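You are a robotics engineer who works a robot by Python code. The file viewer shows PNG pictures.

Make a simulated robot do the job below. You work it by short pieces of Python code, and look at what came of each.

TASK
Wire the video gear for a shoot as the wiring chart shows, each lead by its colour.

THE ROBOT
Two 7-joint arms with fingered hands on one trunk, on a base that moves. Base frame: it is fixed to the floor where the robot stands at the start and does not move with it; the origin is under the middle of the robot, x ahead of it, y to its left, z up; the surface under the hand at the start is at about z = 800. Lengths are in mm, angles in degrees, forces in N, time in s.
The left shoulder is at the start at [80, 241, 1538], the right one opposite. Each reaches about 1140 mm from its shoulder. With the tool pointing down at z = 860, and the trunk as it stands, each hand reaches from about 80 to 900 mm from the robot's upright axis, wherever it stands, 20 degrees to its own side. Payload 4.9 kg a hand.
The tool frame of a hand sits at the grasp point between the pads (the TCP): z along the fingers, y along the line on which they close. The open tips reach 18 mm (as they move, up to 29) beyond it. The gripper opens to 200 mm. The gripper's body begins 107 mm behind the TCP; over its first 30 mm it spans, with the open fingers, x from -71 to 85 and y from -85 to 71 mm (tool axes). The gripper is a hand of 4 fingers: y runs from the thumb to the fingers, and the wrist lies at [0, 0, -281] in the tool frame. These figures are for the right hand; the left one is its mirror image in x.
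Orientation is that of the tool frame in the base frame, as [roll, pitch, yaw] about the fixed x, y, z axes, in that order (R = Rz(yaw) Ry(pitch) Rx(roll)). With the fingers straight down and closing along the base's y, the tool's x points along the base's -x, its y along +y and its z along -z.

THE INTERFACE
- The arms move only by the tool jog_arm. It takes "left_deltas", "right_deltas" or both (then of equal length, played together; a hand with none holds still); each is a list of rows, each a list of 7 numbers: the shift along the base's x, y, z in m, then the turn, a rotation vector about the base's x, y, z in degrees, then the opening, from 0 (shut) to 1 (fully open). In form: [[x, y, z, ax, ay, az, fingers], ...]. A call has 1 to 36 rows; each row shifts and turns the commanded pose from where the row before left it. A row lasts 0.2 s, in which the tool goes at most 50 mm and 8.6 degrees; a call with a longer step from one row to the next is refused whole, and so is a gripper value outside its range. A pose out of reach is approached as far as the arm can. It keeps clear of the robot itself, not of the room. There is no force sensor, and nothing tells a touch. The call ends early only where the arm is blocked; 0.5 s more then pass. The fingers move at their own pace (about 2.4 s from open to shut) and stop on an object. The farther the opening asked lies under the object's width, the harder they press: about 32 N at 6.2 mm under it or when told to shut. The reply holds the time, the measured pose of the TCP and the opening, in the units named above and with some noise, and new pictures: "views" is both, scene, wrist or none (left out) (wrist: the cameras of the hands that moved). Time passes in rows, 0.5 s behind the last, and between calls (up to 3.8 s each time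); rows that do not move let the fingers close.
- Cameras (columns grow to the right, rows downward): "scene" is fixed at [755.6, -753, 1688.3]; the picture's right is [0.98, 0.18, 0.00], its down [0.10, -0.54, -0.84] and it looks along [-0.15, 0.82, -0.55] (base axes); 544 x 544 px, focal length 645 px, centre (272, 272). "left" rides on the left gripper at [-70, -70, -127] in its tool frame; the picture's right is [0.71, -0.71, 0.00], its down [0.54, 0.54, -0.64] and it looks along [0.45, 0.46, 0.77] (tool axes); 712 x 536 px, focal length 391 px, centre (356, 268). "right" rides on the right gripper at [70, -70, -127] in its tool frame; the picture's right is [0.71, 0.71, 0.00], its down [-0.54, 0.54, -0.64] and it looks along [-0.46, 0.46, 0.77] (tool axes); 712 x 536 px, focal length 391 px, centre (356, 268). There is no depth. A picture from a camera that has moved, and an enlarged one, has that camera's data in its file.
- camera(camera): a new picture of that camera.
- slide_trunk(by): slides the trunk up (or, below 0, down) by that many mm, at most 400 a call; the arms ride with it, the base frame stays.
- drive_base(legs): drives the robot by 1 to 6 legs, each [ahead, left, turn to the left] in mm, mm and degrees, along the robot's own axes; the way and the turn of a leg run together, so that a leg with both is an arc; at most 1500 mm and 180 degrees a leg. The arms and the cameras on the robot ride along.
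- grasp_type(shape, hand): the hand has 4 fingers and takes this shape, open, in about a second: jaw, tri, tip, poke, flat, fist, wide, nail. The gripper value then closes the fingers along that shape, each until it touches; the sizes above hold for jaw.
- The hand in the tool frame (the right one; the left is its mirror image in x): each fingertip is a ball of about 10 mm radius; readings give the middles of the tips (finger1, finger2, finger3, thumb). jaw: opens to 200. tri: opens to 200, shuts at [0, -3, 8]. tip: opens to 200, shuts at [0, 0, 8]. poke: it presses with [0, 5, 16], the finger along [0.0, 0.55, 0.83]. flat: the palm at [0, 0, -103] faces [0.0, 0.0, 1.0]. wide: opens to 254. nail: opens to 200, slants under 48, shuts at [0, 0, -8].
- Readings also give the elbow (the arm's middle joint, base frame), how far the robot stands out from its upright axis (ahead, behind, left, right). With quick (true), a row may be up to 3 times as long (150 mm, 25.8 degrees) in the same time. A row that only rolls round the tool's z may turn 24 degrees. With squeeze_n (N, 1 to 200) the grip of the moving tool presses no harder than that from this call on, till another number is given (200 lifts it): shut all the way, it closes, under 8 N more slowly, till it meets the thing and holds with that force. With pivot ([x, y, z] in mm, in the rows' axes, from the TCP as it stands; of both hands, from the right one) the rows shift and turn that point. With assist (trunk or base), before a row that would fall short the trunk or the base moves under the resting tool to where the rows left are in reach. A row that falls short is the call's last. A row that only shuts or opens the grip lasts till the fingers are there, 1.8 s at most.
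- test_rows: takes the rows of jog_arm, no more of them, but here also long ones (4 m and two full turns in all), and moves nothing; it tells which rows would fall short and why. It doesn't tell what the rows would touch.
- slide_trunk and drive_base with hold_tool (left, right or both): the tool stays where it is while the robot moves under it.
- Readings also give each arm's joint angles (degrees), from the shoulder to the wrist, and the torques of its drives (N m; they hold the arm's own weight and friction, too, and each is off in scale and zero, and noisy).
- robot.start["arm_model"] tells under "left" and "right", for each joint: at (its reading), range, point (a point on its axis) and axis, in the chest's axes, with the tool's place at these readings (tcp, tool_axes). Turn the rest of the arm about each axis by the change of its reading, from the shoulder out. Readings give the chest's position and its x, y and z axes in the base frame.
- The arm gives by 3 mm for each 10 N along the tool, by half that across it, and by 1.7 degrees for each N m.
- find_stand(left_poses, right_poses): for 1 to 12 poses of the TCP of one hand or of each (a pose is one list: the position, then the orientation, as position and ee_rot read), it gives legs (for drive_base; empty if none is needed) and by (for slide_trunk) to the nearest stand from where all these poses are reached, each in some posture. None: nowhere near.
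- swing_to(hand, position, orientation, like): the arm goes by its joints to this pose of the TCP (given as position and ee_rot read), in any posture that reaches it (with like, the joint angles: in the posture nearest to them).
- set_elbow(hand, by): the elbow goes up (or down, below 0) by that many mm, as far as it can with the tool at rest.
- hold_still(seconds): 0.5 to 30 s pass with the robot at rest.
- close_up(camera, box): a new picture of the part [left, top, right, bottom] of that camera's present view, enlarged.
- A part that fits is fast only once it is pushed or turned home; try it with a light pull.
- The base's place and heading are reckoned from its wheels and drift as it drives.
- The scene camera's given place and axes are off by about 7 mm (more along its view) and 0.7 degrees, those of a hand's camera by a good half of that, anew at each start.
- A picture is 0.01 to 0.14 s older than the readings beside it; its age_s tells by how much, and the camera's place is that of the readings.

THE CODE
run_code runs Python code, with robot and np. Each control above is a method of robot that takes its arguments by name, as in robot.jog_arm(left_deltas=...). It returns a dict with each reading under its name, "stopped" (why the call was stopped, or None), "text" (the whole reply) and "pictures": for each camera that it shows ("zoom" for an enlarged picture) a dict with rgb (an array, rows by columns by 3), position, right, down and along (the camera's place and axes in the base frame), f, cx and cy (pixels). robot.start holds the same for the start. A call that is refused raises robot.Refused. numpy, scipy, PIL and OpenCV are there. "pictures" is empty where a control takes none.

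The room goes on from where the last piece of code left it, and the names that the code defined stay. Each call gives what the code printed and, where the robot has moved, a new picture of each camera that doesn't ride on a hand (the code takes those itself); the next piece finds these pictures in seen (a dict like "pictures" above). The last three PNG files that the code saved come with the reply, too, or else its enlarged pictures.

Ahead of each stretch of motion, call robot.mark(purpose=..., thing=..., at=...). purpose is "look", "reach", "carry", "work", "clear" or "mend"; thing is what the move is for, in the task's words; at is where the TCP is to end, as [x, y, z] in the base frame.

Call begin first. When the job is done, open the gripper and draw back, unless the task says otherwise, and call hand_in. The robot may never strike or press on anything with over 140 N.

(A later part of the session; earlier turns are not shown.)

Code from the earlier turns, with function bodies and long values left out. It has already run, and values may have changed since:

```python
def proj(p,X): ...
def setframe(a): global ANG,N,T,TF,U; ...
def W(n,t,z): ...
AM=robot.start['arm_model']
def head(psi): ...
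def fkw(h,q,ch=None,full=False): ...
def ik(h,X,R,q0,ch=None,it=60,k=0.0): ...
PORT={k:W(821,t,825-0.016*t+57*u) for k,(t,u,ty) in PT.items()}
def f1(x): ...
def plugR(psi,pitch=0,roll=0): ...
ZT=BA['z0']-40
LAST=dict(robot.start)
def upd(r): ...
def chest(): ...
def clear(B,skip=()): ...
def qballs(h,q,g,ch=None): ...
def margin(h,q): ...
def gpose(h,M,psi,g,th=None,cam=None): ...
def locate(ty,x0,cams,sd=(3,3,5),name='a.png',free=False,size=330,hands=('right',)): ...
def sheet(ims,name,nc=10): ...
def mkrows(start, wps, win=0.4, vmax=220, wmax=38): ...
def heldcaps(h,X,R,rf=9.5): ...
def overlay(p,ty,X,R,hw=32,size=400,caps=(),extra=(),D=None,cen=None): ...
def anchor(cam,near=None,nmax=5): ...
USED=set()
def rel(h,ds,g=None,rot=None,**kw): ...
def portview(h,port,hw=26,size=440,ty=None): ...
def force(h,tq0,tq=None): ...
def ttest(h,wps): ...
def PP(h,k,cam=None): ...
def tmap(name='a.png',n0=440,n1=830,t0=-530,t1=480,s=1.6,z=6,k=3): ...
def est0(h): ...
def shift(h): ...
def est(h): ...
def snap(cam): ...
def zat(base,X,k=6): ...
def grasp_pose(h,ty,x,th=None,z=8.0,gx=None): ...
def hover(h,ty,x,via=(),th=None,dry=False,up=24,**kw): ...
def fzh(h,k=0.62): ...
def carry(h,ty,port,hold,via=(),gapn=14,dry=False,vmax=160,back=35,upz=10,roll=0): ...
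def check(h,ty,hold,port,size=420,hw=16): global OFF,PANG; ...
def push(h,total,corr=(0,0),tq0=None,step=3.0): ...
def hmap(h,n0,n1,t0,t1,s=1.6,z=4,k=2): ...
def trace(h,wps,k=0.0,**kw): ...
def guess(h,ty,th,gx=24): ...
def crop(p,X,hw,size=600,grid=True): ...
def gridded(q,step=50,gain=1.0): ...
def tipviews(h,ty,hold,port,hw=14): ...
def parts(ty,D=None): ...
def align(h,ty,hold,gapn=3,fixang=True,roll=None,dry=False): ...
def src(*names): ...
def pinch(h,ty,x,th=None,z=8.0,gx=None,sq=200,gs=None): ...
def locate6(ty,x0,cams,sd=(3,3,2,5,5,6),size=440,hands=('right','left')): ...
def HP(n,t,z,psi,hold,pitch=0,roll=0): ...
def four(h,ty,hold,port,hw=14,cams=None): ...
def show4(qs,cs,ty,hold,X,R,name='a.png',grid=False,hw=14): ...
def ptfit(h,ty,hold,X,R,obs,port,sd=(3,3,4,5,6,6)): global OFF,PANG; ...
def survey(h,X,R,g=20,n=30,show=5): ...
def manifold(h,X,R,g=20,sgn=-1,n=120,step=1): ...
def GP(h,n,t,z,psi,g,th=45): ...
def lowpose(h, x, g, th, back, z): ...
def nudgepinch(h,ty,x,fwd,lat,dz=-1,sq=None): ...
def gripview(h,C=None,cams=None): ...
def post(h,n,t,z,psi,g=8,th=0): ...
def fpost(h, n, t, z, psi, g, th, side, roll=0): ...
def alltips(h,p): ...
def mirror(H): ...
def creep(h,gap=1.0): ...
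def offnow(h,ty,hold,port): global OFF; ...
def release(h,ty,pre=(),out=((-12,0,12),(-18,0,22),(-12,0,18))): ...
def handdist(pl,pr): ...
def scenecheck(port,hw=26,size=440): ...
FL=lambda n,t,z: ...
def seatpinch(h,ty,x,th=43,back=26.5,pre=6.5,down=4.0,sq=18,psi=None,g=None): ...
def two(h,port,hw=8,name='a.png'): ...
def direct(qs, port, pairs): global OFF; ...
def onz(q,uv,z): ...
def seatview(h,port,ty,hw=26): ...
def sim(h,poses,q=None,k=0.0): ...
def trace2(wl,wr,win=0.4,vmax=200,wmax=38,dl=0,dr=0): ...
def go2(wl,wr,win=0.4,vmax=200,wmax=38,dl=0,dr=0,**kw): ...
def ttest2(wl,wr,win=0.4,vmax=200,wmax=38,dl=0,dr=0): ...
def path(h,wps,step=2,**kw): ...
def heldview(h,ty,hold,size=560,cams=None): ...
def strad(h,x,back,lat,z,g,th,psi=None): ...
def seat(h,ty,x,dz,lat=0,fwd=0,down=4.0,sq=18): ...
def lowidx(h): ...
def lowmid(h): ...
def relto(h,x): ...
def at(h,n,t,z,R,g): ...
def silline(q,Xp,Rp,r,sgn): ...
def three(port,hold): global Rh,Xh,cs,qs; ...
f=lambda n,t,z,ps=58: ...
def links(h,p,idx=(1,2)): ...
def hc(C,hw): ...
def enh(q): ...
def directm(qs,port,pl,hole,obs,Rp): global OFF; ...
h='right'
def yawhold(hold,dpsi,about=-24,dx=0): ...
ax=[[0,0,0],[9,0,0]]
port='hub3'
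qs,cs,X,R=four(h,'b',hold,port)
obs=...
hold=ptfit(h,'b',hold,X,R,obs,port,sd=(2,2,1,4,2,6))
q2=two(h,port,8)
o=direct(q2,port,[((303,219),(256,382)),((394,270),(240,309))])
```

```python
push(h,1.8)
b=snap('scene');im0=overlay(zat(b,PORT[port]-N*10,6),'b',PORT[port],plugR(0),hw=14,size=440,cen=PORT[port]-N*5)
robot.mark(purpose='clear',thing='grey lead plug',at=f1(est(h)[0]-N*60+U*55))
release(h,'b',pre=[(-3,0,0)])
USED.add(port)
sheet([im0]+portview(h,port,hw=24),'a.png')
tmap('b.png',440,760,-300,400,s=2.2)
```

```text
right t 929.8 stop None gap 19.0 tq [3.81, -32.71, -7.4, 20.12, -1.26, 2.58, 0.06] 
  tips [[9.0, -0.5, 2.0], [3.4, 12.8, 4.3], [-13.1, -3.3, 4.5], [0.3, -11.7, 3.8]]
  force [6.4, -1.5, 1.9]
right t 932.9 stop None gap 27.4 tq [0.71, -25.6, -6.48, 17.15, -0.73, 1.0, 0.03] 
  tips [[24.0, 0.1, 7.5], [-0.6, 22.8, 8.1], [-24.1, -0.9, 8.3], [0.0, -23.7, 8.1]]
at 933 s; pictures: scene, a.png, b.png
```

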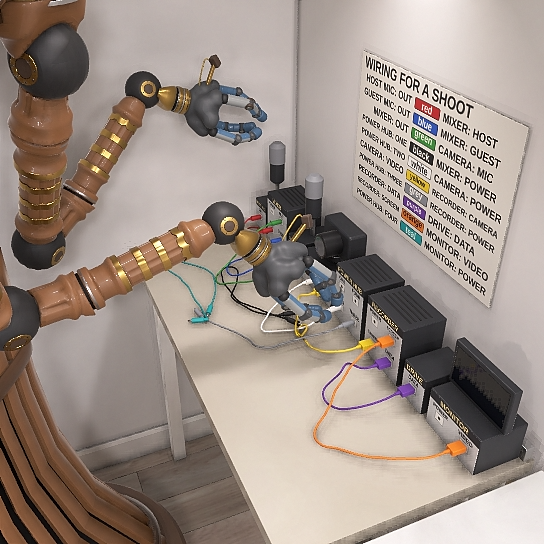

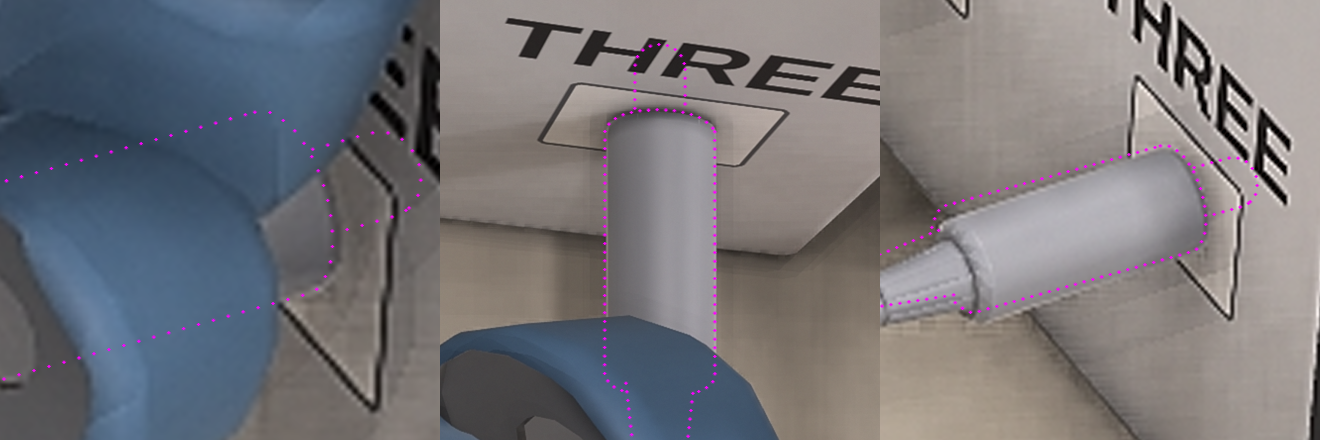

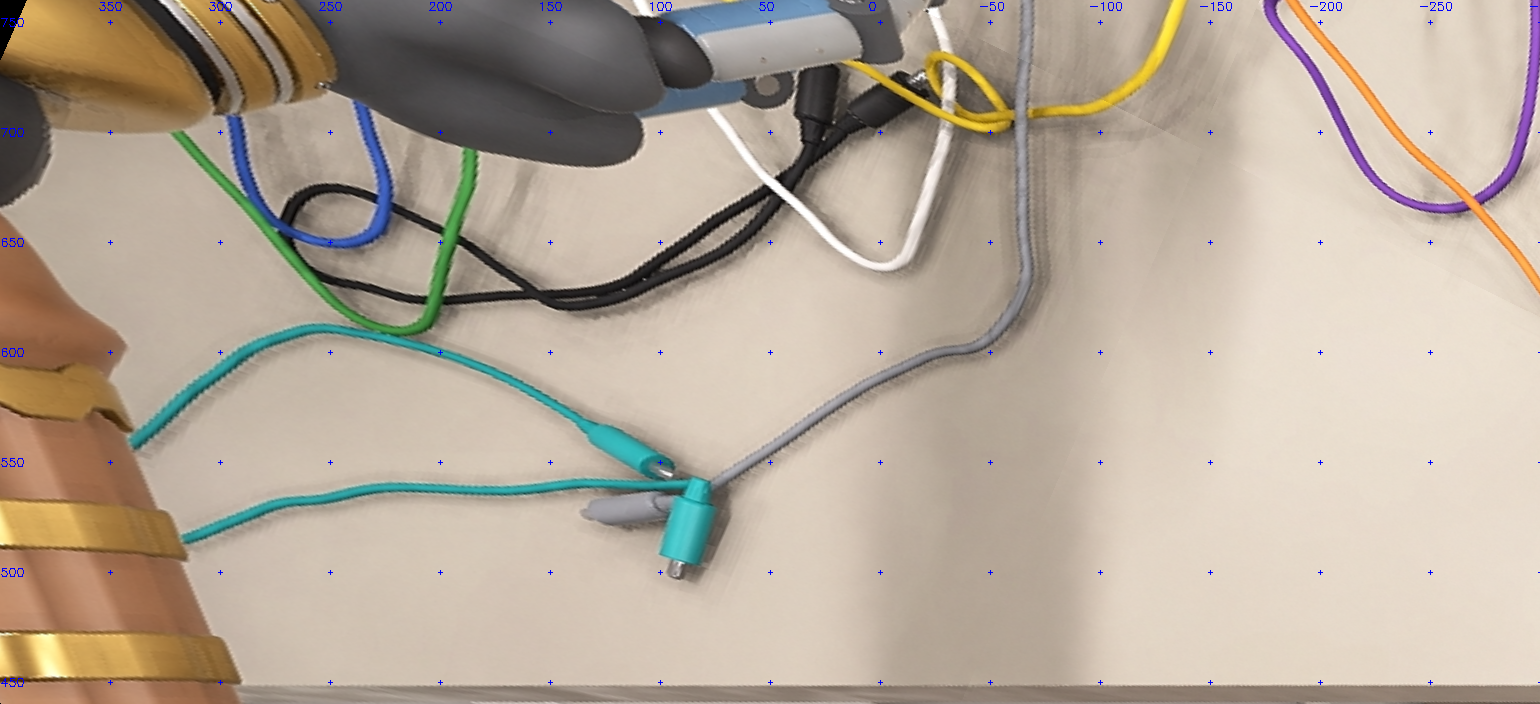

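```python
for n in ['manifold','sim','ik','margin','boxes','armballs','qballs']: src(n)
im=tmap(None,480,600,40,180,s=6,z=6,k=6)
sheet([im],'a.png')
print(LAST['left_joint angles'],LAST['right_joint angles'],LAST['trunk travel left (down, up)'])
print([j['range'] for j in robot.start['arm_model']['left']['joints']] if 'joints' in robot.start['arm_model']['left'] else robot.start['arm_model']['left'].keys())
```

```text
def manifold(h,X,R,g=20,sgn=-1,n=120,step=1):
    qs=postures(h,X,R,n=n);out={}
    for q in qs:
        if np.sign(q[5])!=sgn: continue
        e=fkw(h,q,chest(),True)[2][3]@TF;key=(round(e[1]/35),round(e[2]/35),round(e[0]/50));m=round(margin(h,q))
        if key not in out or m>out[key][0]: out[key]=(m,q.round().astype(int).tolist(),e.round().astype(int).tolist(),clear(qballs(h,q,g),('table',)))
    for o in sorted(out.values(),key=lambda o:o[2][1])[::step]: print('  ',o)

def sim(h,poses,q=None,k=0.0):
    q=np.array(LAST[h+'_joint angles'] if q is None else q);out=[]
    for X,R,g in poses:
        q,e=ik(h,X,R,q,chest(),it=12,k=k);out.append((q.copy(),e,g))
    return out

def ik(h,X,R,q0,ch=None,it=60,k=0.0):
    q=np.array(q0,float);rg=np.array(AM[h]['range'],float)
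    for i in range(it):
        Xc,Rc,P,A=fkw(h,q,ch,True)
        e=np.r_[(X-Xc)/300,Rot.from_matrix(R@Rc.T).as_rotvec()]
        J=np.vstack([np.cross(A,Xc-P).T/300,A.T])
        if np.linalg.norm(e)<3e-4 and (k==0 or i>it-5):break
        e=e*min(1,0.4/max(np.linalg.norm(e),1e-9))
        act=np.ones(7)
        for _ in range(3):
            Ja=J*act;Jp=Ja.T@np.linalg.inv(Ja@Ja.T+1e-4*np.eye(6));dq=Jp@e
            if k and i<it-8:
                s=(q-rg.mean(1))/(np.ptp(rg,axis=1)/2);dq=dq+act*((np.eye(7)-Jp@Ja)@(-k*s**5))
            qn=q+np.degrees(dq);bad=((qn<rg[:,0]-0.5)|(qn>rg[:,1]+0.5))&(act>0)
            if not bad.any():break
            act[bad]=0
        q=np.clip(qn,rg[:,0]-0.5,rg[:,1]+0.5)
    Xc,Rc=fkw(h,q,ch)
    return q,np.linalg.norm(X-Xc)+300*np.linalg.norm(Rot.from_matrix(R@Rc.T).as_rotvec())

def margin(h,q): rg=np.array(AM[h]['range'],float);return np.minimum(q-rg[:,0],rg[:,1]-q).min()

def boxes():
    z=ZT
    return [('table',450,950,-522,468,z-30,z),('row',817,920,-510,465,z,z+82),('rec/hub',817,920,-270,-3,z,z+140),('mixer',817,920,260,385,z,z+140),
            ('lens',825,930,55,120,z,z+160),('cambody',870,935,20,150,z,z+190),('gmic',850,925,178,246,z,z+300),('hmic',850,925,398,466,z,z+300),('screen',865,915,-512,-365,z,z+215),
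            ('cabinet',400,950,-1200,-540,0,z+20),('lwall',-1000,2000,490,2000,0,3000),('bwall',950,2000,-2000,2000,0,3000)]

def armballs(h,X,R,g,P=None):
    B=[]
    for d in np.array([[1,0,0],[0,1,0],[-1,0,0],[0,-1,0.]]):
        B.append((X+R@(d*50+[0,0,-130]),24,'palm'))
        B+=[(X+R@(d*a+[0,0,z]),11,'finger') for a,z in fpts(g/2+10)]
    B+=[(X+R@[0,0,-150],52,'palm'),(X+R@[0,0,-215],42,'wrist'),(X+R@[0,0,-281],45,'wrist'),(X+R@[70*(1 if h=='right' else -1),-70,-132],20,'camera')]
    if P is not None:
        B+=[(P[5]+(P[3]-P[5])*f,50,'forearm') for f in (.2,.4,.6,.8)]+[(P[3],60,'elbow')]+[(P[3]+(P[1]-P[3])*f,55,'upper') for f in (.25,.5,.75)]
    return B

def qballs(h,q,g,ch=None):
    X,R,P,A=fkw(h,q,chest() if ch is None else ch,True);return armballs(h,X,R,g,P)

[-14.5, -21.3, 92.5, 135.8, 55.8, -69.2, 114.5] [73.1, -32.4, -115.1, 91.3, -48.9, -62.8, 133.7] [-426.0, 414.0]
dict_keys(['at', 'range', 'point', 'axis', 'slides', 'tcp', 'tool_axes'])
at 933 s; pictures: a.png
```

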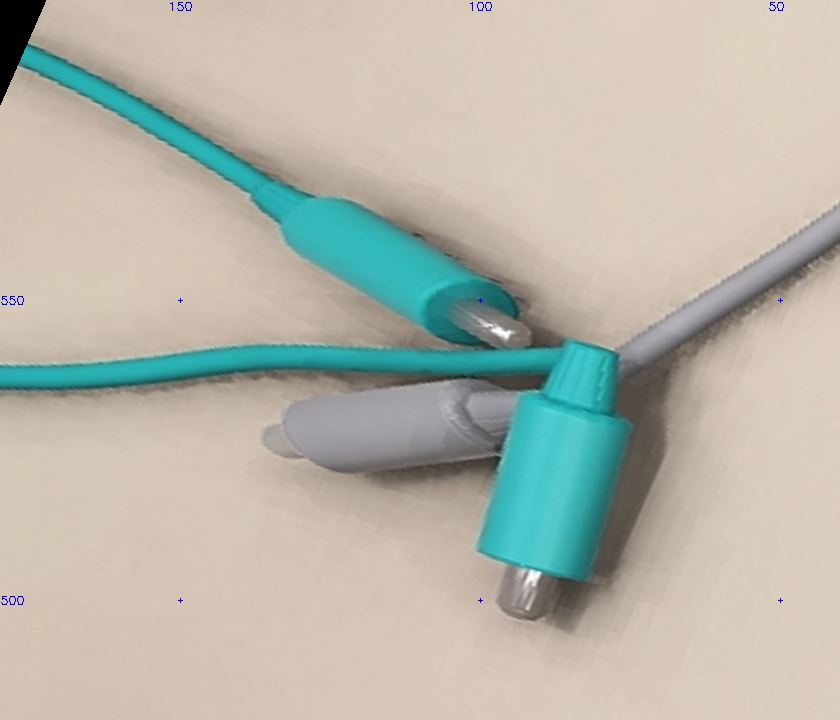

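```python
print(AM['left']['range'])
xT,ims=locate('b',(548,102,-121),['scene'],size=500,hands=())
pL=lowpose('left',xT,29,43,25.5,8)
print('pick');manifold('left',pL[0],pL[1],29)
# nominal hold for the left hand
def nomhold(h,th=43):
    X,R,_=gpose(h,W(600,0,ZT+11)-22.5*N,0,8,th);return (R.T@(W(600,0,ZT+6)-X),R.T@plugR(0))
hL=nomhold('left')
for roll in (0,-15,-30):
    print('mon_power roll',roll);X,R=HP(814.6,-406,40,0,hL,0,roll);manifold('left',X,R,8)
```

```text
, -72, 1245], (140, 'forearm', 'gmic'))
   (1, [24, 88, 146, 112, -96, -71, -81], [740, 41, 1357], (123, 'forearm', 'gmic'))
   (2, [-30, -29, 66, 112, 69, -113, 31], [240, 295, 1011], (135, 'elbow', 'lwall'))
   (7, [-34, -34, 66, 112, 73, -108, 33], [242, 329, 1030], (101, 'elbow', 'lwall'))
   (13, [-38, -40, 64, 112, 77, -102, 34], [249, 366, 1054], (64, 'elbow', 'lwall'))
   (14, [-39, -40, 64, 112, 78, -101, 35], [250, 370, 1057], (60, 'elbow', 'lwall'))
   (20, [-42, -45, 63, 112, 82, -95, 36], [260, 400, 1082], (30, 'elbow', 'lwall'))
   (19, [-44, -47, 62, 112, 83, -93, 36], [264, 409, 1090], (21, 'elbow', 'lwall'))
   (14, [-47, -52, 60, 112, 87, -87, 36], [278, 435, 1117], (-5, 'elbow', 'lwall'))
   (13, [-48, -53, 60, 112, 87, -86, 37], [283, 441, 1124], (-11, 'elbow', 'lwall'))
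   (9, [-51, -57, 58, 112, 91, -80, 37], [299, 461, 1149], (-31, 'elbow', 'lwall'))
   (4, [-54, -62, 56, 112, 94, -75, 36], [318, 477, 1175], (-47, 'elbow', 'lwall'))
   (3, [-56, -63, 55, 112, 95, -73, 36], [326, 483, 1185], (-53, 'elbow', 'lwall'))
   (1, [99, 88, -146, 112, 128, -38, 20], [503, 490, 1356], (-60, 'elbow', 'lwall'))
   (3, [104, 84, -141, 112, 120, -44, 26], [467, 502, 1328], (-60, 'elbow', 'lwall'))
mon_power roll 0
   (8, [-55, 90, 139, 87, 126, -3, -82], [334, -352, 1374], (-1, 'finger', 'row'))
   (4, [-57, 88, 136, 87, -160, -2, -153], [320, -351, 1361], (-1, 'finger', 'row'))
   (17, [-72, 63, 107, 87, -77, -32, 155], [226, -295, 1196], (-1, 'finger', 'row'))
   (16, [-73, 62, 106, 87, -76, -33, 156], [225, -291, 1190], (-1, 'finger', 'row'))
   (13, [-74, 56, 100, 87, -72, -39, 159], [222, -268, 1155], (-1, 'finger', 'row'))
   (8, [-75, 47, 90, 87, -66, -49, 164], [230, -227, 1103], (-1, 'finger', 'row'))
   (7, [-75, 46, 88, 87, -65, -50, 165], [232, -223, 1098], (-1, 'finger', 'row'))
   (3, [-74, 38, 78, 87, -60, -58, 169], [251, -185, 1060], (-1, 'finger', 'row'))
   (0, [0, 93, -147, 87, 56, -63, -80], [658, -173, 1401], (-1, 'finger', 'row'))
   (6, [4, 90, -141, 87, 52, -67, -84], [674, -148, 1380], (-1, 'finger', 'row'))
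   (12, [8, 87, -135, 87, 47, -72, -88], [686, -123, 1354], (-1, 'finger', 'row'))
   (27, [17, 76, -120, 87, 35, -82, -99], [696, -65, 1279], (-1, 'finger', 'row'))
   (29, [18, 74, -118, 87, 33, -83, -102], [695, -55, 1264], (-1, 'finger', 'row'))
   (31, [19, 71, -115, 87, 31, -84, -104], [692, -47, 1250], (-1, 'finger', 'row'))
   (11, [0, 20, -33, 87, -28, -86, -161], [440, -29, 1001], (-1, 'finger', 'row'))
   (26, [23, 62, -106, 87, 21, -89, -114], [672, -17, 1189], (-1, 'finger', 'row'))
   (23, [19, 29, -63, 87, -16, -91, -149], [513, -2, 1027], (-1, 'finger', 'row'))
   (23, [25, 54, -98, 87, 12, -92, -122], [647, -2, 1144], (-1, 'finger', 'row'))
   (23, [22, 33, -70, 87, -12, -92, -145], [536, 3, 1040], (-1, 'finger', 'row'))
   (23, [25, 51, -94, 87, 9, -92, -125], [632, 3, 1124], (-1, 'finger', 'row'))
mon_power roll -15
   (6, [-54, 90, 141, 95, 14, -18, 39], [340, -351, 1376], (-1, 'finger', 'row'))
   (12, [-58, 86, 135, 95, 0, -17, 59], [310, -350, 1349], (-1, 'finger', 'row'))
   (1, [-50, 93, 146, 95, 25, -20, 23], [369, -349, 1398], (-1, 'finger', 'row'))
   (16, [-61, 83, 131, 95, -11, -17, 75], [289, -347, 1327], (-1, 'finger', 'row'))
   (22, [-66, 77, 125, 95, -26, -20, 98], [259, -336, 1288], (-1, 'finger', 'row'))
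   (26, [-68, 74, 121, 95, -32, -22, 109], [245, -328, 1264], (-1, 'finger', 'row'))
   (29, [-71, 70, 118, 95, -38, -25, 119], [231, -315, 1237], (-1, 'finger', 'row'))
   (0, [107, -66, -66, 95, -41, -28, 127], [221, -302, 1212], (-1, 'finger', 'row'))
   (0, [107, -65, -67, 95, -42, -29, 129], [219, -297, 1204], (-1, 'finger', 'row'))
   (31, [-76, 59, 108, 95, -44, -33, 139], [210, -274, 1167], (-1, 'finger', 'row'))
   (26, [-77, 54, 104, 95, -45, -37, 146], [208, -253, 1139], (-1, 'finger', 'row'))
   (4, [103, -53, -77, 95, -45, -38, 146], [207, -250, 1135], (-1, 'finger', 'row'))
   (12, [-80, 42, 93, 95, -44, -47, 160], [218, -194, 1074], (-1, 'finger', 'row'))
   (7, [100, -40, -89, 95, -44, -48, 162], [221, -186, 1067], (-1, 'finger', 'row'))
   (6, [-80, 36, 87, 95, -43, -51, 166], [231, -163, 1047], (-1, 'finger', 'row'))
   (4, [-79, 34, 85, 95, -42, -52, 168], [235, -156, 1041], (-1, 'finger', 'row'))
   (1, [-79, 31, 82, 95, -41, -54, 171], [244, -141, 1030], (-1, 'finger', 'row'))
   (0, [6, 93, -147, 95, 38, -61, -61], [684, -134, 1401], (-1, 'finger', 'row'))
   (6, [10, 90, -141, 95, 35, -64, -66], [698, -106, 1378], (-1, 'finger', 'row'))
   (13, [16, 86, -134, 95, 32, -68, -73], [709, -72, 1345], (-1, 'finger', 'row'))
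   (4, [-45, 13, 28, 95, -32, -68, -168], [342, -34, 981], (-1, 'finger', 'row'))
   (9, [-21, 12, -1, 95, -29, -71, -163], [372, -12, 979], (-1, 'finger', 'row'))
   (14, [0, 13, -26, 95, -26, -73, -158], [398, 5, 981], (-1, 'finger', 'row'))
   (29, [27, 70, -118, 95, 20, -77, -92], [704, 8, 1241], (-1, 'finger', 'row'))
   (33, [29, 66, -114, 95, 16, -79, -97], [693, 26, 1209], (-1, 'finger', 'row'))
   (35, [31, 63, -111, 95, 14, -80, -101], [685, 35, 1190], (-1, 'finger', 'row'))
   (25, [27, 20, -63, 95, -19, -78, -147], [464, 38, 996], (-1, 'finger', 'row'))
   (26, [28, 21, -65, 95, -18, -78, -146], [470, 41, 998], (-1, 'finger', 'row'))
   (31, [33, 25, -73, 95, -15, -80, -141], [500, 51, 1010], (-1, 'finger', 'row'))
   (33, [34, 54, -103, 95, 7, -82, -111], [652, 55, 1136], (-1, 'finger', 'row'))
   (33, [35, 48, -98, 95, 2, -82, -117], [624, 63, 1103], (-1, 'finger', 'row'))
mon_power roll -30
   (8, [-56, 85, 139, 99, 11, -35, 58], [328, -348, 1339], (-1, 'finger', 'row'))
   (0, [-48, 91, 147, 99, 17, -37, 42], [380, -346, 1379], (-1, 'finger', 'row'))
   (13, [-59, 82, 134, 99, 8, -34, 67], [304, -345, 1316], (-1, 'finger', 'row'))
   (16, [-62, 78, 131, 99, 4, -34, 75], [283, -339, 1293], (-1, 'finger', 'row'))
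   (18, [-64, 77, 129, 99, 3, -33, 79], [274, -336, 1282], (-1, 'finger', 'row'))
   (20, [-66, 74, 127, 99, 0, -33, 85], [261, -329, 1265], (-1, 'finger', 'row'))
   (26, [-70, 68, 121, 99, -6, -34, 101], [232, -308, 1220], (-1, 'finger', 'row'))
   (31, [-74, 61, 116, 99, -11, -35, 115], [214, -282, 1178], (-1, 'finger', 'row'))
   (31, [-76, 59, 114, 99, -13, -36, 120], [209, -270, 1162], (-1, 'finger', 'row'))
   (25, [-82, 43, 103, 99, -21, -41, 147], [203, -193, 1077], (-1, 'finger', 'row'))
   (10, [97, -42, -78, 99, -21, -41, 150], [204, -185, 1070], (-1, 'finger', 'row'))
   (10, [97, -40, -80, 99, -22, -42, 153], [207, -174, 1060], (-1, 'finger', 'row'))
   (11, [96, -36, -83, 99, -23, -44, 159], [213, -153, 1043], (-1, 'finger', 'row'))
   (6, [-85, 31, 93, 99, -24, -46, 166], [225, -123, 1023], (-1, 'finger', 'row'))
   (1, [95, -27, -90, 99, -24, -47, 171], [234, -104, 1011], (-1, 'finger', 'row'))
   (0, [12, 91, -147, 99, 18, -63, -43], [704, -94, 1381], (-1, 'finger', 'row'))
   (2, [14, 90, -145, 99, 18, -63, -46], [709, -81, 1372], (-1, 'finger', 'row'))
   (0, [-79, 14, 71, 99, -23, -53, -172], [288, -30, 977], (-1, 'finger', 'row'))
   (11, [22, 83, -136, 99, 14, -66, -57], [722, -25, 1325], (-1, 'finger', 'row'))
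   (9, [-57, 7, 42, 99, -22, -57, -163], [325, 7, 969], (-1, 'finger', 'row'))
   (11, [-43, 6, 27, 99, -22, -57, -161], [335, 16, 968], (-1, 'finger', 'row'))
   (19, [14, 7, -35, 99, -21, -60, -153], [370, 43, 969], (-1, 'finger', 'row'))
   (21, [27, 8, -50, 99, -20, -61, -151], [383, 52, 970], (-1, 'finger', 'row'))
   (26, [40, 12, -67, 99, -19, -62, -146], [409, 68, 975], (-1, 'finger', 'row'))
   (30, [44, 15, -74, 99, -18, -63, -142], [429, 79, 980], (-1, 'finger', 'row'))
   (30, [37, 63, -117, 99, 3, -70, -86], [688, 80, 1188], (-1, 'finger', 'row'))
   (38, [48, 22, -85, 99, -15, -65, -134], [472, 97, 995], (-1, 'finger', 'row'))
   (35, [41, 56, -112, 99, 0, -71, -94], [662, 100, 1147], (-1, 'finger', 'row'))
   (41, [44, 48, -106, 99, -4, -70, -104], [626, 114, 1103], (-1, 'finger', 'row'))
   (44, [46, 43, -103, 99, -6, -70, -110], [598, 118, 1077], (-1, 'finger', 'row'))
at 933 s; pictures: a.png
```

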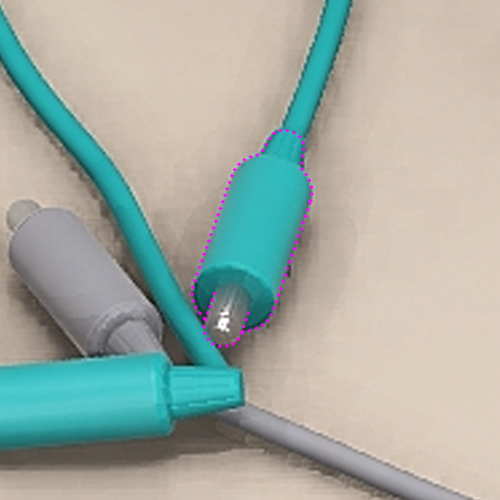

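```python
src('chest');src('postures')
print(xT)
def chz(dz):
    c=chest();return (c[0]+U*dz,)+tuple(c[1:])
def scan(h,X,R,dz,q0,g=20):
    # walk the self-motion from q0's branch
    ch=chz(dz);q,e=ik(h,X,R,q0,ch,it=150);out=[]
    for sg in (1,-1):
        qq=q.copy()
        for i in range(60):
            Xc,Rc,P,A=fkw(h,qq,ch,True);J=np.vstack([np.cross(A,Xc-P).T/300,A.T]);v=np.linalg.svd(J)[2][-1]
            if i==0: v=v*sg
            elif v@vp<0: v=-v
            vp=v;qq,e=ik(h,X,R,qq+v*5,ch,it=15)
            if e>2 or margin(h,qq)<0.5: break
            out.append((qq.copy(),fkw(h,qq,ch,True)[2][3]@TF,margin(h,qq)))
    return out
for dz in (0,80,150):
    o=scan('left',pL[0],pL[1],dz,[-38,-40,64,112,77,-102,34])
    b=min(o,key=lambda s:abs(s[0][5]+97));print(dz,'pick',b[0].round(),b[1].round())
```

```text
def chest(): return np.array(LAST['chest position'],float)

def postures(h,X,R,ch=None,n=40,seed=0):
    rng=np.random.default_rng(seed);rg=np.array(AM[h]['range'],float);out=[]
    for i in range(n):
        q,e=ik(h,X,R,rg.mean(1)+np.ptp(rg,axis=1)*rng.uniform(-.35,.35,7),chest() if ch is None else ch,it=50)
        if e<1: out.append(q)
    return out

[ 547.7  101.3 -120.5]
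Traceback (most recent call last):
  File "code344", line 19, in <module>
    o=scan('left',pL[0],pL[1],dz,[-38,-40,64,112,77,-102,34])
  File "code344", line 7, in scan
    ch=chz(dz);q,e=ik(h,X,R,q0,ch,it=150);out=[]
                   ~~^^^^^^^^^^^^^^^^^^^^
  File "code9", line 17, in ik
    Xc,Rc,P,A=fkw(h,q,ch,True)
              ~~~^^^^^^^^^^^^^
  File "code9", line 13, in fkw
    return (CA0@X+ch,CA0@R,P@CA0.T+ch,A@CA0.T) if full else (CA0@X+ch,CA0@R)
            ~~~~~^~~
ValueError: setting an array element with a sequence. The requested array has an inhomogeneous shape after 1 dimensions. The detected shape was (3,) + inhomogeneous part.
at 933 s; pictures: none, as the robot has not moved
```

```python
def chz(dz): return chest()+U*dz
hR=nomhold('right')
def best(h,X,R,dz,q0):
    o=scan(h,X,R,dz,q0)
    if not o: return None
    b=max(o,key=lambda s:s[2]);return (round(b[2]),b[0].round().astype(int).tolist(),b[1].round().astype(int).tolist())
for dz in (0,80,150):
    o=scan('left',pL[0],pL[1],dz,[-38,-40,64,112,77,-102,34])
    b=min(o,key=lambda s:abs(s[0][5]+97));print(dz,'pick',b[0].round(),b[1].round())
    print('  L hub4',best('left',*HP(814.6,-96,95,0,hL),dz,[-40,10,80,120,-20,-60,140]))
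    print('  L far',best('left',*HP(490,-540,70,-85,hL),dz,[-40,10,80,100,20,-60,80]))
    print('  L mixp',best('left',*HP(814.6,348,95,0,hL),dz,LAST['left_joint angles']))
    print('  R monv',best('right',*HP(814.6,-476,40,0,hR),dz,[20,0,-60,100,0,-60,140]))
    print('  R Gy2',best('right',*HP(528,128,6,97,hR),dz,[20,0,-60,100,40,-80,60]))
print(AM['left']['range'])
```

```text
0 pick [-42. -45.  63. 112.  81. -96.  36.] [ 258.  396. 1078.]
  L hub4 (21, [60, -14, -50, 126, -24, -75, 151], [236, 29, 969])
  L far (36, [-67, 3, 34, 111, 12, -73, 116], [309, 31, 964])
  L mixp (25, [38, -4, 34, 122, 27, -82, 103], [296, 117, 960])
  R monv (52, [-11, 19, -8, 85, 14, -63, 119], [205, -373, 1001])
  R Gy2 (58, [-5, 41, -88, 86, 72, -57, 85], [307, -413, 1072])
80 pick [-36. -35.  62. 101.  71. -99.  26.] [ 250.  332. 1110.]
  L hub4 (29, [77, -26, -55, 118, -25, -58, 140], [192, -50, 1077])
  L far (45, [-59, 1, 26, 102, 13, -62, 115], [313, 51, 1042])
  L mixp (34, [35, -8, 35, 113, 29, -70, 100], [266, 117, 1041])
  R monv (62, [-28, 19, 15, 75, 12, -53, 109], [212, -336, 1080])
  R Gy2 (60, [-8, 35, -84, 75, 72, -55, 74], [281, -380, 1124])
150 pick [-36. -30.  62.  90.  65. -97.  17.] [ 261.  298. 1160.]
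  L hub4 (14, [93, -38, -54, 109, -20, -42, 121], [197, -144, 1192])
  L far (54, [-48, 0, 14, 93, 15, -52, 113], [313, 54, 1112])
  L mixp (43, [35, -9, 33, 104, 31, -61, 96], [259, 116, 1112])
  R monv (61, [-46, 25, 47, 63, 10, -45, 92], [245, -291, 1165])
  R Gy2 (60, [-14, 35, -84, 62, 80, -48, 64], [287, -354, 1194])
[[-107.0, 107.0], [-66.0, 124.0], [-147.0, 147.0], [2.0, 147.0], [-164.0, 164.0], [-115.0, 115.0], [-172.0, 172.0]]
at 933 s; pictures: none, as the robot has not moved
```

```python
robot.mark(purpose='reach',thing='teal lead plug',at=f1(lowpose('left',xT,29,43,30,50)[0]))
r=upd(robot.slide_trunk(by=80));print(r['stopped'],LAST['chest position'])
for hh in ('left','right'): print(hh,f1(est(hh)[0]@TF-[0,0,ZT]),LAST[hh+'_joint angles'])
wr=[GP('right',700,-300,230,8,27,43)+(200,),GP('right',700,-570,290,12,27,43)+(200,)]
wl=[GP('left',690,260,230,-55,29,50)+(180,),GP('left',590,150,110,-112,29,43)+(150,),lowpose('left',xT,29,43,31,48)+(80,)]
trace2(wl,wr);ttest2(wl,wr)
```

```text
None [121.9, 4.3, 1485.6]
left [778.6, 376.3, 418.0] [-15.0, -21.5, 93.0, 135.9, 55.8, -69.3, 114.9]
right [740.2, -94.0, 188.0] [73.4, -32.5, -115.5, 91.4, -49.1, -63.2, 133.6]
22 rows ( 22 15 ) dist [160, 193, 259, 295, 311, 270, 277, 282, 285, 285, 284, 283] (160, 'upper', 'forearm') clear (9, 'wrist', 'lwall') (65, 'finger', 'rec/hub')
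  left err 0 margin 12 q [-41. -42.  62. 106.  78. -96.  31.] elbow [ 259.  379. 1141.] max elbow t 386
  right err 141 margin 3 q [104. -41. -92. 118.  -2. -85.  69.] elbow [ 276. -143. 1148.] max elbow t -73
  ['every row is in reach'] ['right hand would fall short: row 2 (row 2: joint 1 at its end (1 is at the shoulder); short by 125.0 mm and 1.0 degrees; another posture of the arm reaches the last pose;']
['right hand would fall short: row 11, 12, 13, 14, 15 (row 11: joint 1 at its end (1 is at the shoulder); short by 12.0 mm and 0.0 degrees; another posture of the arm reaches the last pose; with assist the robot looks for a place from which the rows are in reach)']
at 934 s; pictures: scene
```

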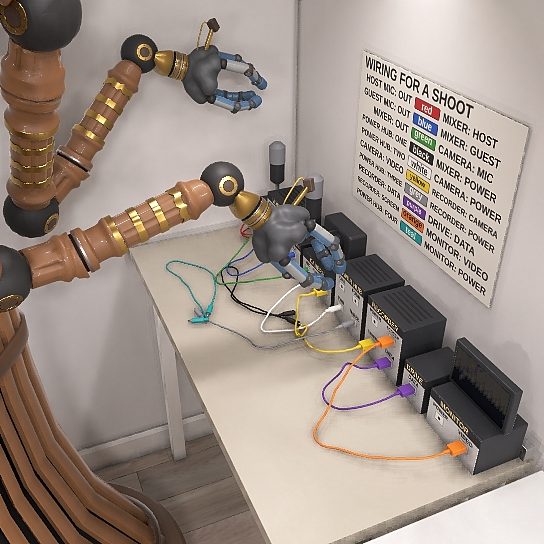

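```python
wl=[GP('left',720,230,260,-30,29,55)+(180,),GP('left',610,130,110,-100,29,45)+(150,),lowpose('left',xT,29,43,30,38)+(80,)]
for ps in (35,50):
    wr=[GP('right',690,-200,200,ps,27,43)+(200,),GP('right',690,-560,270,25,27,43)+(200,)]
    trace2(wl,wr);ttest2(wl,wr)
```

```text
23 rows ( 23 17 ) dist [160, 186, 239, 268, 296, 313, 240, 246, 250, 251, 253, 254] (160, 'upper', 'forearm') clear (47, 'palm', 'lwall') (65, 'finger', 'rec/hub')
  left err 0 margin 11 q [-41. -41.  62. 105.  77. -95.  30.] elbow [ 258.  374. 1137.] max elbow t 374
  right err 156 margin 1 q [106. -47. -89. 119.  -4. -97.  53.] elbow [ 306. -131. 1178.] max elbow t -73
  ['every row is in reach'] ['right hand would fall short: row 2 (row 2: joint 1 at its end (1 is at the shoulder); short by 177.0 mm and 5.0 degrees; another posture of the arm reaches the last pose;']
['right hand would fall short: row 12, 13, 14, 15, 16, 17 (row 12: joint 1 at its end (1 is at the shoulder); short by 21.0 mm and 1.0 degrees; another posture of the arm reaches the last pose; with assist the robot looks for a place from which the rows are in reach)']
23 rows ( 23 19 ) dist [160, 182, 232, 259, 285, 307, 267, 247, 251, 253, 254, 255] (160, 'upper', 'forearm') clear (47, 'palm', 'lwall') (65, 'finger', 'rec/hub')
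  left err 0 margin 11 q [-41. -41.  62. 105.  77. -95.  30.] elbow [ 258.  374. 1137.] max elbow t 374
  right err 161 margin 0 q [107. -47. -91. 116.  -4. -93.  49.] elbow [ 309. -133. 1179.] max elbow t -73
  ['every row is in reach'] ['right hand would fall short: row 2 (row 2: joint 1 at its end (1 is at the shoulder); short by 209.0 mm and 13.0 degrees; another posture of the arm reaches the last pose']
['right hand would fall short: row 13, 14, 15, 16, 17, 18, 19 (row 13: joint 1 at its end (1 is at the shoulder); short by 20.0 mm and 1.0 degrees; another posture of the arm reaches the last pose; with assist the robot looks for a place from which the rows are in reach)']
at 934 s; pictures: scene
```

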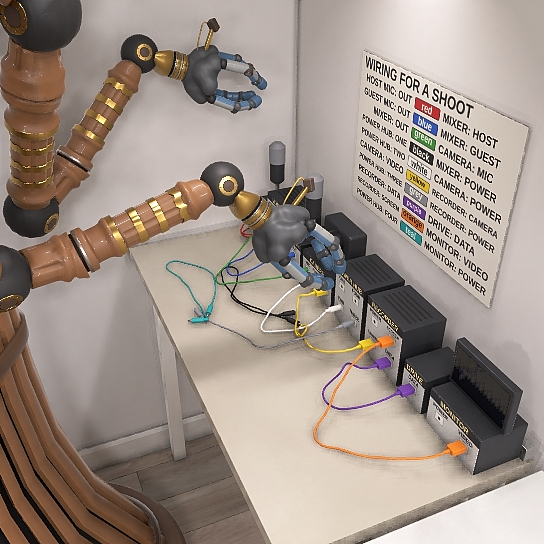

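```python
pR=GP('right',690,-560,250,15,27,43)
o=scan('right',pR[0],pR[1],0,[-10,19,-20,85,14,-63,119])
q0=np.array(LAST['right_joint angles'])
for s in sorted(o,key=lambda s:s[0][2])[::5]:
    q=s[0];pts=[fkw('right',q0+(q-q0)*f,chest(),True) for f in np.linspace(0,1,9)]
    print(q.round().astype(int).tolist(),s[1].round().astype(int).tolist(),min(clear(qballs('right',q0+(q-q0)*f,27)) for f in np.linspace(0,1,9)),[np.round(p[0]@TF-[0,0,ZT]).astype(int).tolist() for p in pts[2:7:2]])
```

```text
[41, 93, -122, 102, 59, -18, 170] [181, -730, 1491] (-11, 'finger', 'table') [[671, -176, 39], [628, -323, -1], [639, -473, 81]]
[46, 83, -112, 102, 64, -29, 155] [145, -736, 1417] (-11, 'finger', 'table') [[673, -191, 39], [637, -344, 4], [648, -487, 90]]
[50, 70, -100, 102, 62, -42, 144] [115, -718, 1326] (-11, 'finger', 'table') [[673, -202, 40], [641, -359, 8], [654, -497, 94]]
[51, 56, -88, 102, 58, -55, 134] [103, -674, 1237] (-11, 'finger', 'table') [[669, -207, 40], [639, -363, 9], [654, -498, 93]]
[49, 43, -75, 102, 52, -67, 124] [110, -612, 1166] (-11, 'finger', 'table') [[662, -207, 39], [630, -359, 5], [649, -493, 88]]
[42, 32, -59, 102, 45, -76, 116] [130, -547, 1120] (-11, 'finger', 'table') [[650, -206, 33], [614, -355, -3], [639, -489, 80]]
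[30, 26, -41, 102, 40, -82, 109] [153, -494, 1096] (-11, 'finger', 'table') [[633, -207, 22], [591, -358, -16], [625, -491, 71]]
[16, 22, -23, 102, 35, -87, 103] [174, -453, 1086] (-11, 'finger', 'table') [[614, -210, 8], [566, -369, -30], [610, -502, 64]]
[-2, 21, 0, 102, 30, -90, 97] [198, -412, 1083] (-11, 'finger', 'table') [[589, -220, -11], [536, -396, -44], [596, -526, 63]]
[-16, 22, 19, 102, 25, -93, 92] [220, -380, 1085] (-11, 'finger', 'table') [[568, -236, -26], [516, -431, -49], [590, -555, 72]]
[-31, 25, 37, 102, 20, -96, 86] [246, -344, 1093] (-11, 'finger', 'cabinet') [[548, -262, -39], [502, -481, -43], [592, -594, 95]]
[-43, 30, 55, 102, 13, -98, 77] [280, -303, 1112] (-11, 'finger', 'table') [[531, -302, -48], [499, -551, -18], [600, -644, 137]]
[-51, 40, 71, 102, 3, -100, 66] [325, -258, 1150] (-11, 'finger', 'cabinet') [[521, -359, -48], [506, -640, 32], [610, -708, 201]]
[-54, 51, 84, 102, -9, -99, 54] [374, -222, 1209] (-11, 'finger', 'cabinet') [[517, -429, -37], [513, -739, 107], [607, -782, 279]]
[-55, 64, 95, 102, -21, -95, 40] [419, -204, 1285] (-11, 'finger', 'table') [[515, -504, -17], [508, -838, 202], [578, -863, 360]]
[-52, 77, 106, 102, -32, -89, 27] [454, -210, 1373] (-11, 'finger', 'cabinet') [[512, -581, 10], [481, -933, 307], [518, -946, 431]]
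[-47, 89, 118, 102, -41, -80, 16] [474, -241, 1463] (-11, 'finger', 'table') [[503, -659, 43], [422, -1019, 413], [421, -1023, 479]]
[-39, 101, 130, 102, -50, -70, 5] [476, -295, 1542] (-11, 'finger', 'table') [[484, -736, 77], [325, -1092, 506], [291, -1083, 491]]
[-29, 109, 144, 102, -56, -59, -4] [461, -363, 1603] (-11, 'finger', 'table') [[451, -809, 108], [190, -1143, 574], [140, -1111, 460]]
at 934 s; pictures: none, as the robot has not moved
```

```python
X,R=est('right')
o=scan('right',X,R,0,LAST['right_joint angles'])
for s in sorted(o,key=lambda s:s[1][1])[::4]: print(s[0].round().astype(int).tolist(),s[1].round().astype(int).tolist(),round(s[2]))
```

```text
[92, -23, -145, 90, -40, -72, 144] [171, -154, 1088] 2
[82, -27, -130, 90, -44, -68, 139] [158, -118, 1099] 17
[73, -35, -112, 90, -50, -61, 132] [144, -61, 1128] 31
[69, -44, -99, 90, -56, -53, 125] [139, -10, 1167] 22
[68, -54, -88, 90, -61, -44, 117] [144, 36, 1220] 12
[70, -64, -78, 90, -65, -34, 109] [161, 71, 1282] 2
at 934 s; pictures: none, as the robot has not moved
```

```python
for n1,n2,ps in ((620,620,20),(580,600,20),(600,620,40)):
    wr=[GP('right',n1,-170,180,ps,27,43)+(200,),GP('right',n2,-420,200,ps,27,43)+(200,),GP('right',690,-570,260,18,27,43)+(200,)]
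    trace2(wl,wr);ttest2(wl,wr)
```

```text
23 rows ( 23 17 ) dist [160, 193, 285, 380, 401, 418, 438, 457, 470, 475, 477, 479] (160, 'upper', 'forearm') clear (47, 'palm', 'lwall') (65, 'finger', 'rec/hub')
  left err 0 margin 11 q [-41. -41.  62. 105.  77. -95.  30.] elbow [ 258.  374. 1137.] max elbow t 374
  right err 0 margin 27 q [ 45.  38. -65. 100.  52. -73. 115.] elbow [ 125. -585. 1146.] max elbow t -73
  ['every row is in reach'] ['every row is in reach']
['every row is in reach']
23 rows ( 23 18 ) dist [160, 190, 275, 348, 407, 446, 462, 475, 486, 491, 493, 495] (160, 'upper', 'forearm') clear (47, 'palm', 'lwall') (65, 'finger', 'rec/hub')
  left err 0 margin 11 q [-41. -41.  62. 105.  77. -95.  30.] elbow [ 258.  374. 1137.] max elbow t 374
  right err 0 margin 22 q [ 50.  50. -79. 100.  59. -63. 123.] elbow [ 108. -646. 1202.] max elbow t -73
  ['every row is in reach'] ['every row is in reach']
['every row is in reach']
23 rows ( 23 19 ) dist [160, 187, 261, 342, 361, 360, 354, 375, 383, 373, 375, 377] (160, 'upper', 'forearm') clear (47, 'palm', 'lwall') (65, 'finger', 'rec/hub')
  left err 0 margin 11 q [-41. -41.  62. 105.  77. -95.  30.] elbow [ 258.  374. 1137.] max elbow t 374
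  right err 179 margin 1 q [ 96. -19. -89. 120.  20. -85.  75.] elbow [ 154. -223. 1062.] max elbow t -73
  ['every row is in reach'] ['right hand would fall short: row 2, 3 (row 2: joint 1 at its end (1 is at the shoulder); short by 21.0 mm and 0.0 degrees; another posture of the arm reaches the last pos']
['right hand would fall short: row 14, 15, 16, 17, 18, 19 (row 14: joint 1 at its end (1 is at the shoulder); short by 41.0 mm and 2.0 degrees; another posture of the arm reaches the last pose; with assist the robot looks for a place from which the rows are in reach)']
at 934 s; pictures: scene
```

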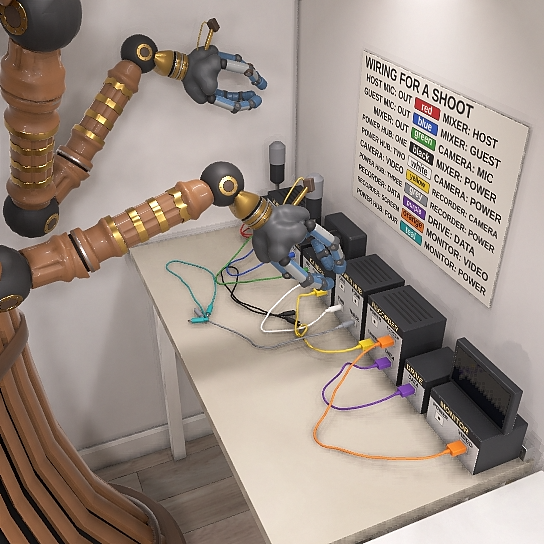

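```python
b=snap('scene');print(f1(b['position']@TF))
for P in ((730,-630,110),(730,-630,20),(640,-660,200),(720,-590,150)): print(P,proj(b,W(P[0],P[1],ZT+P[2])).round())
def sight(h,q,g,P):
    c=b['position'];d=(P-c)/np.linalg.norm(P-c)
    return min((round(float(np.linalg.norm((x[0]-c)-((x[0]-c)@d)*d)-x[1])),x[2]) for x in qballs(h,q,g))
wr=[GP('right',610,-170,180,20,27,43)+(200,),GP('right',615,-420,170,20,27,43)+(200,),GP('right',720,-610,140,12,27,43)+(200,)]
trace2(wl,wr);ttest2(wl,wr)
rl,pl=mkrows(est('right')+(27,),wr);qe=sim('right',pl)[-1][0]
print(sight('right',qe,27,PORT['hub4']),sight('right',qe,27,W(520,50,ZT)))
pe=HP(490,-535,60,-88,hL)+(8,)
print(handdist(pe,wr[-1]))
```

```text
[213.2, -1047.1, 1692.1]
(730, -630, 110) [490. 507.]
(730, -630, 20) [479. 545.]
(640, -660, 200) [461. 504.]
(720, -590, 150) [471. 469.]
23 rows ( 23 18 ) dist [160, 195, 291, 383, 419, 436, 450, 462, 472, 476, 478, 480] (160, 'upper', 'forearm') clear (47, 'palm', 'lwall') (65, 'finger', 'rec/hub')
  left err 0 margin 11 q [-41. -41.  62. 105.  77. -95.  30.] elbow [ 258.  374. 1137.] max elbow t 374
  right err 0 margin 26 q [ 45.  41. -75.  84.  53. -55. 115.] elbow [ 128. -593. 1153.] max elbow t -73
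  ['every row is in reach'] ['every row is in reach']
['every row is in reach']
(105, 'wrist') (99, 'forearm')
(112, 'camera', 'palm')
at 934 s; pictures: scene
```

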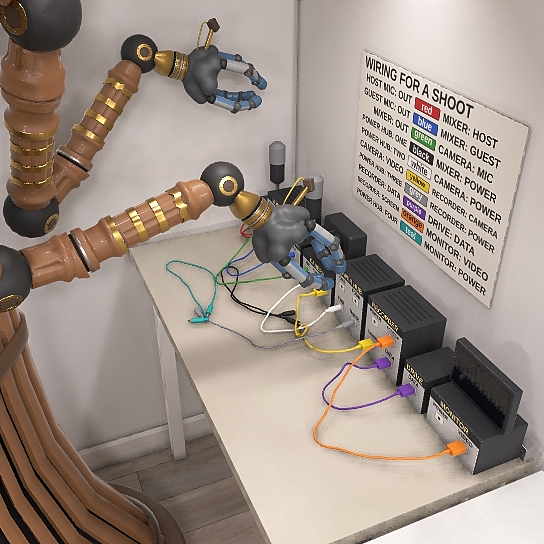

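```python
robot.mark(purpose='reach',thing='teal lead plug',at=f1(wl[-1][0]))
go2(wl,wr)
h='left'
x,ims=locate('b',xT,['left','scene'],size=500,name=None,hands=('left',))
print(relto(h,x),f1(np.array(LAST['left_elbow'])@TF))
X,R=est(h);im=zat(snap(h),X+R@lowmid(h),1.8)['rgb']
sheet(ims+[np.clip(im*1.3,0,255)],'a.png')
```

```text
left t 940.2 stop None gap 28.6 q [-39. -42.  61. 106.  77. -96.  29.] elb [ 252.  369. 1143.] tq [-1.27, -14.2, 6.23, 11.17, 1.55, -0.26, 0.16]
   err [-1.8, -0.1, 1.4]
right t 940.2 stop None gap 27.4 q [ 36.  29. -53.  86.  43. -64. 105.] elb [ 143. -524. 1109.] tq [0.46, 27.46, 5.36, 18.26, 1.13, 0.98, 0.02]
   err [1.1, 0.1, -0.6]
plug [546.7, 102.1, -120.9] 0.73
[[-28.8, 16.3, 40.1], [-28.3, -17.5, 38.1]] [252.4, 369.0, 1142.9]
at 940 s; pictures: scene, a.png
```

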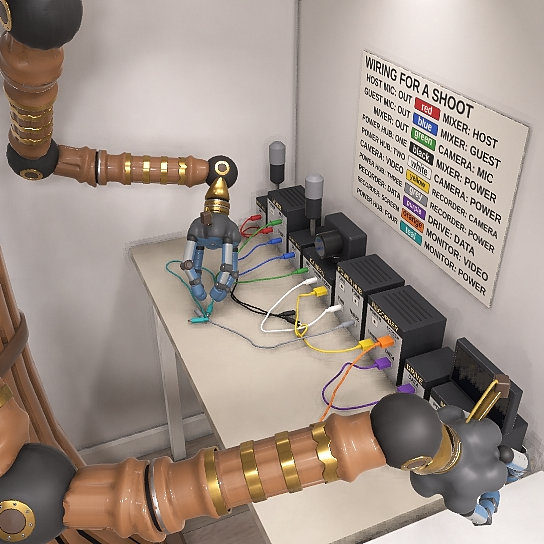

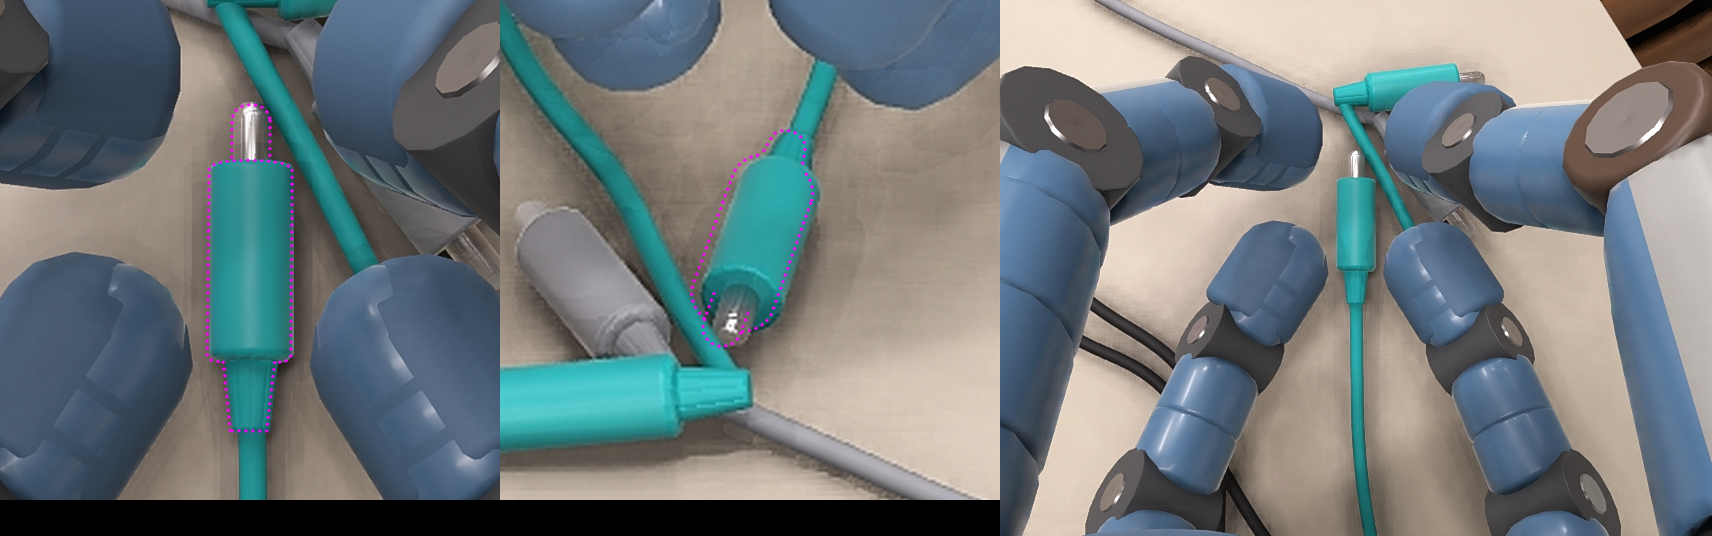

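```python
xt=x.copy();lf=np.cross(U,head(xt[2]))@TF
xs=xt+np.r_[lf[:2]*1.0,0]
robot.mark(purpose='reach',thing='teal lead plug',at=f1(lowpose(h,xs,26,43,25,6)[0]))
ims=seatpinch(h,'b',xs,43,back=25,psi=-121,g=26)
sheet([np.clip(i*1.3,0,255) for i in ims],'b.png')
X,R=est(h)
Xp=W(xt[0],xt[1],ZT+6)+3.5*head(xt[2]);Rp=plugR(-121)
hold=(R.T@(Xp-X),R.T@Rp)
heldview(h,'b',hold)
print(f1(np.array(LAST['left_elbow'])@TF))
```

```text
down [[-22.9, 15.3, 11.0], [-23.5, -15.2, 11.4]] [-0.95, -14.26, 4.31, 9.4, 0.76, 0.33, 0.18]
left t 943.0 stop None gap 10.8 tq [-1.32, -13.6, 4.3, 10.09, 1.22, -0.05, 0.14] 
  tips [[-9.6, -1.0, 5.2], [-3.3, 11.8, 6.0], [12.3, -4.5, 5.7], [-0.3, -11.8, 6.2]]
  shut [[-20.3, 13.1, 10.9], [-20.2, -9.5, 11.5]]
[261.6, 365.2, 1133.0]
at 943 s; pictures: scene, b.png, a.png
```

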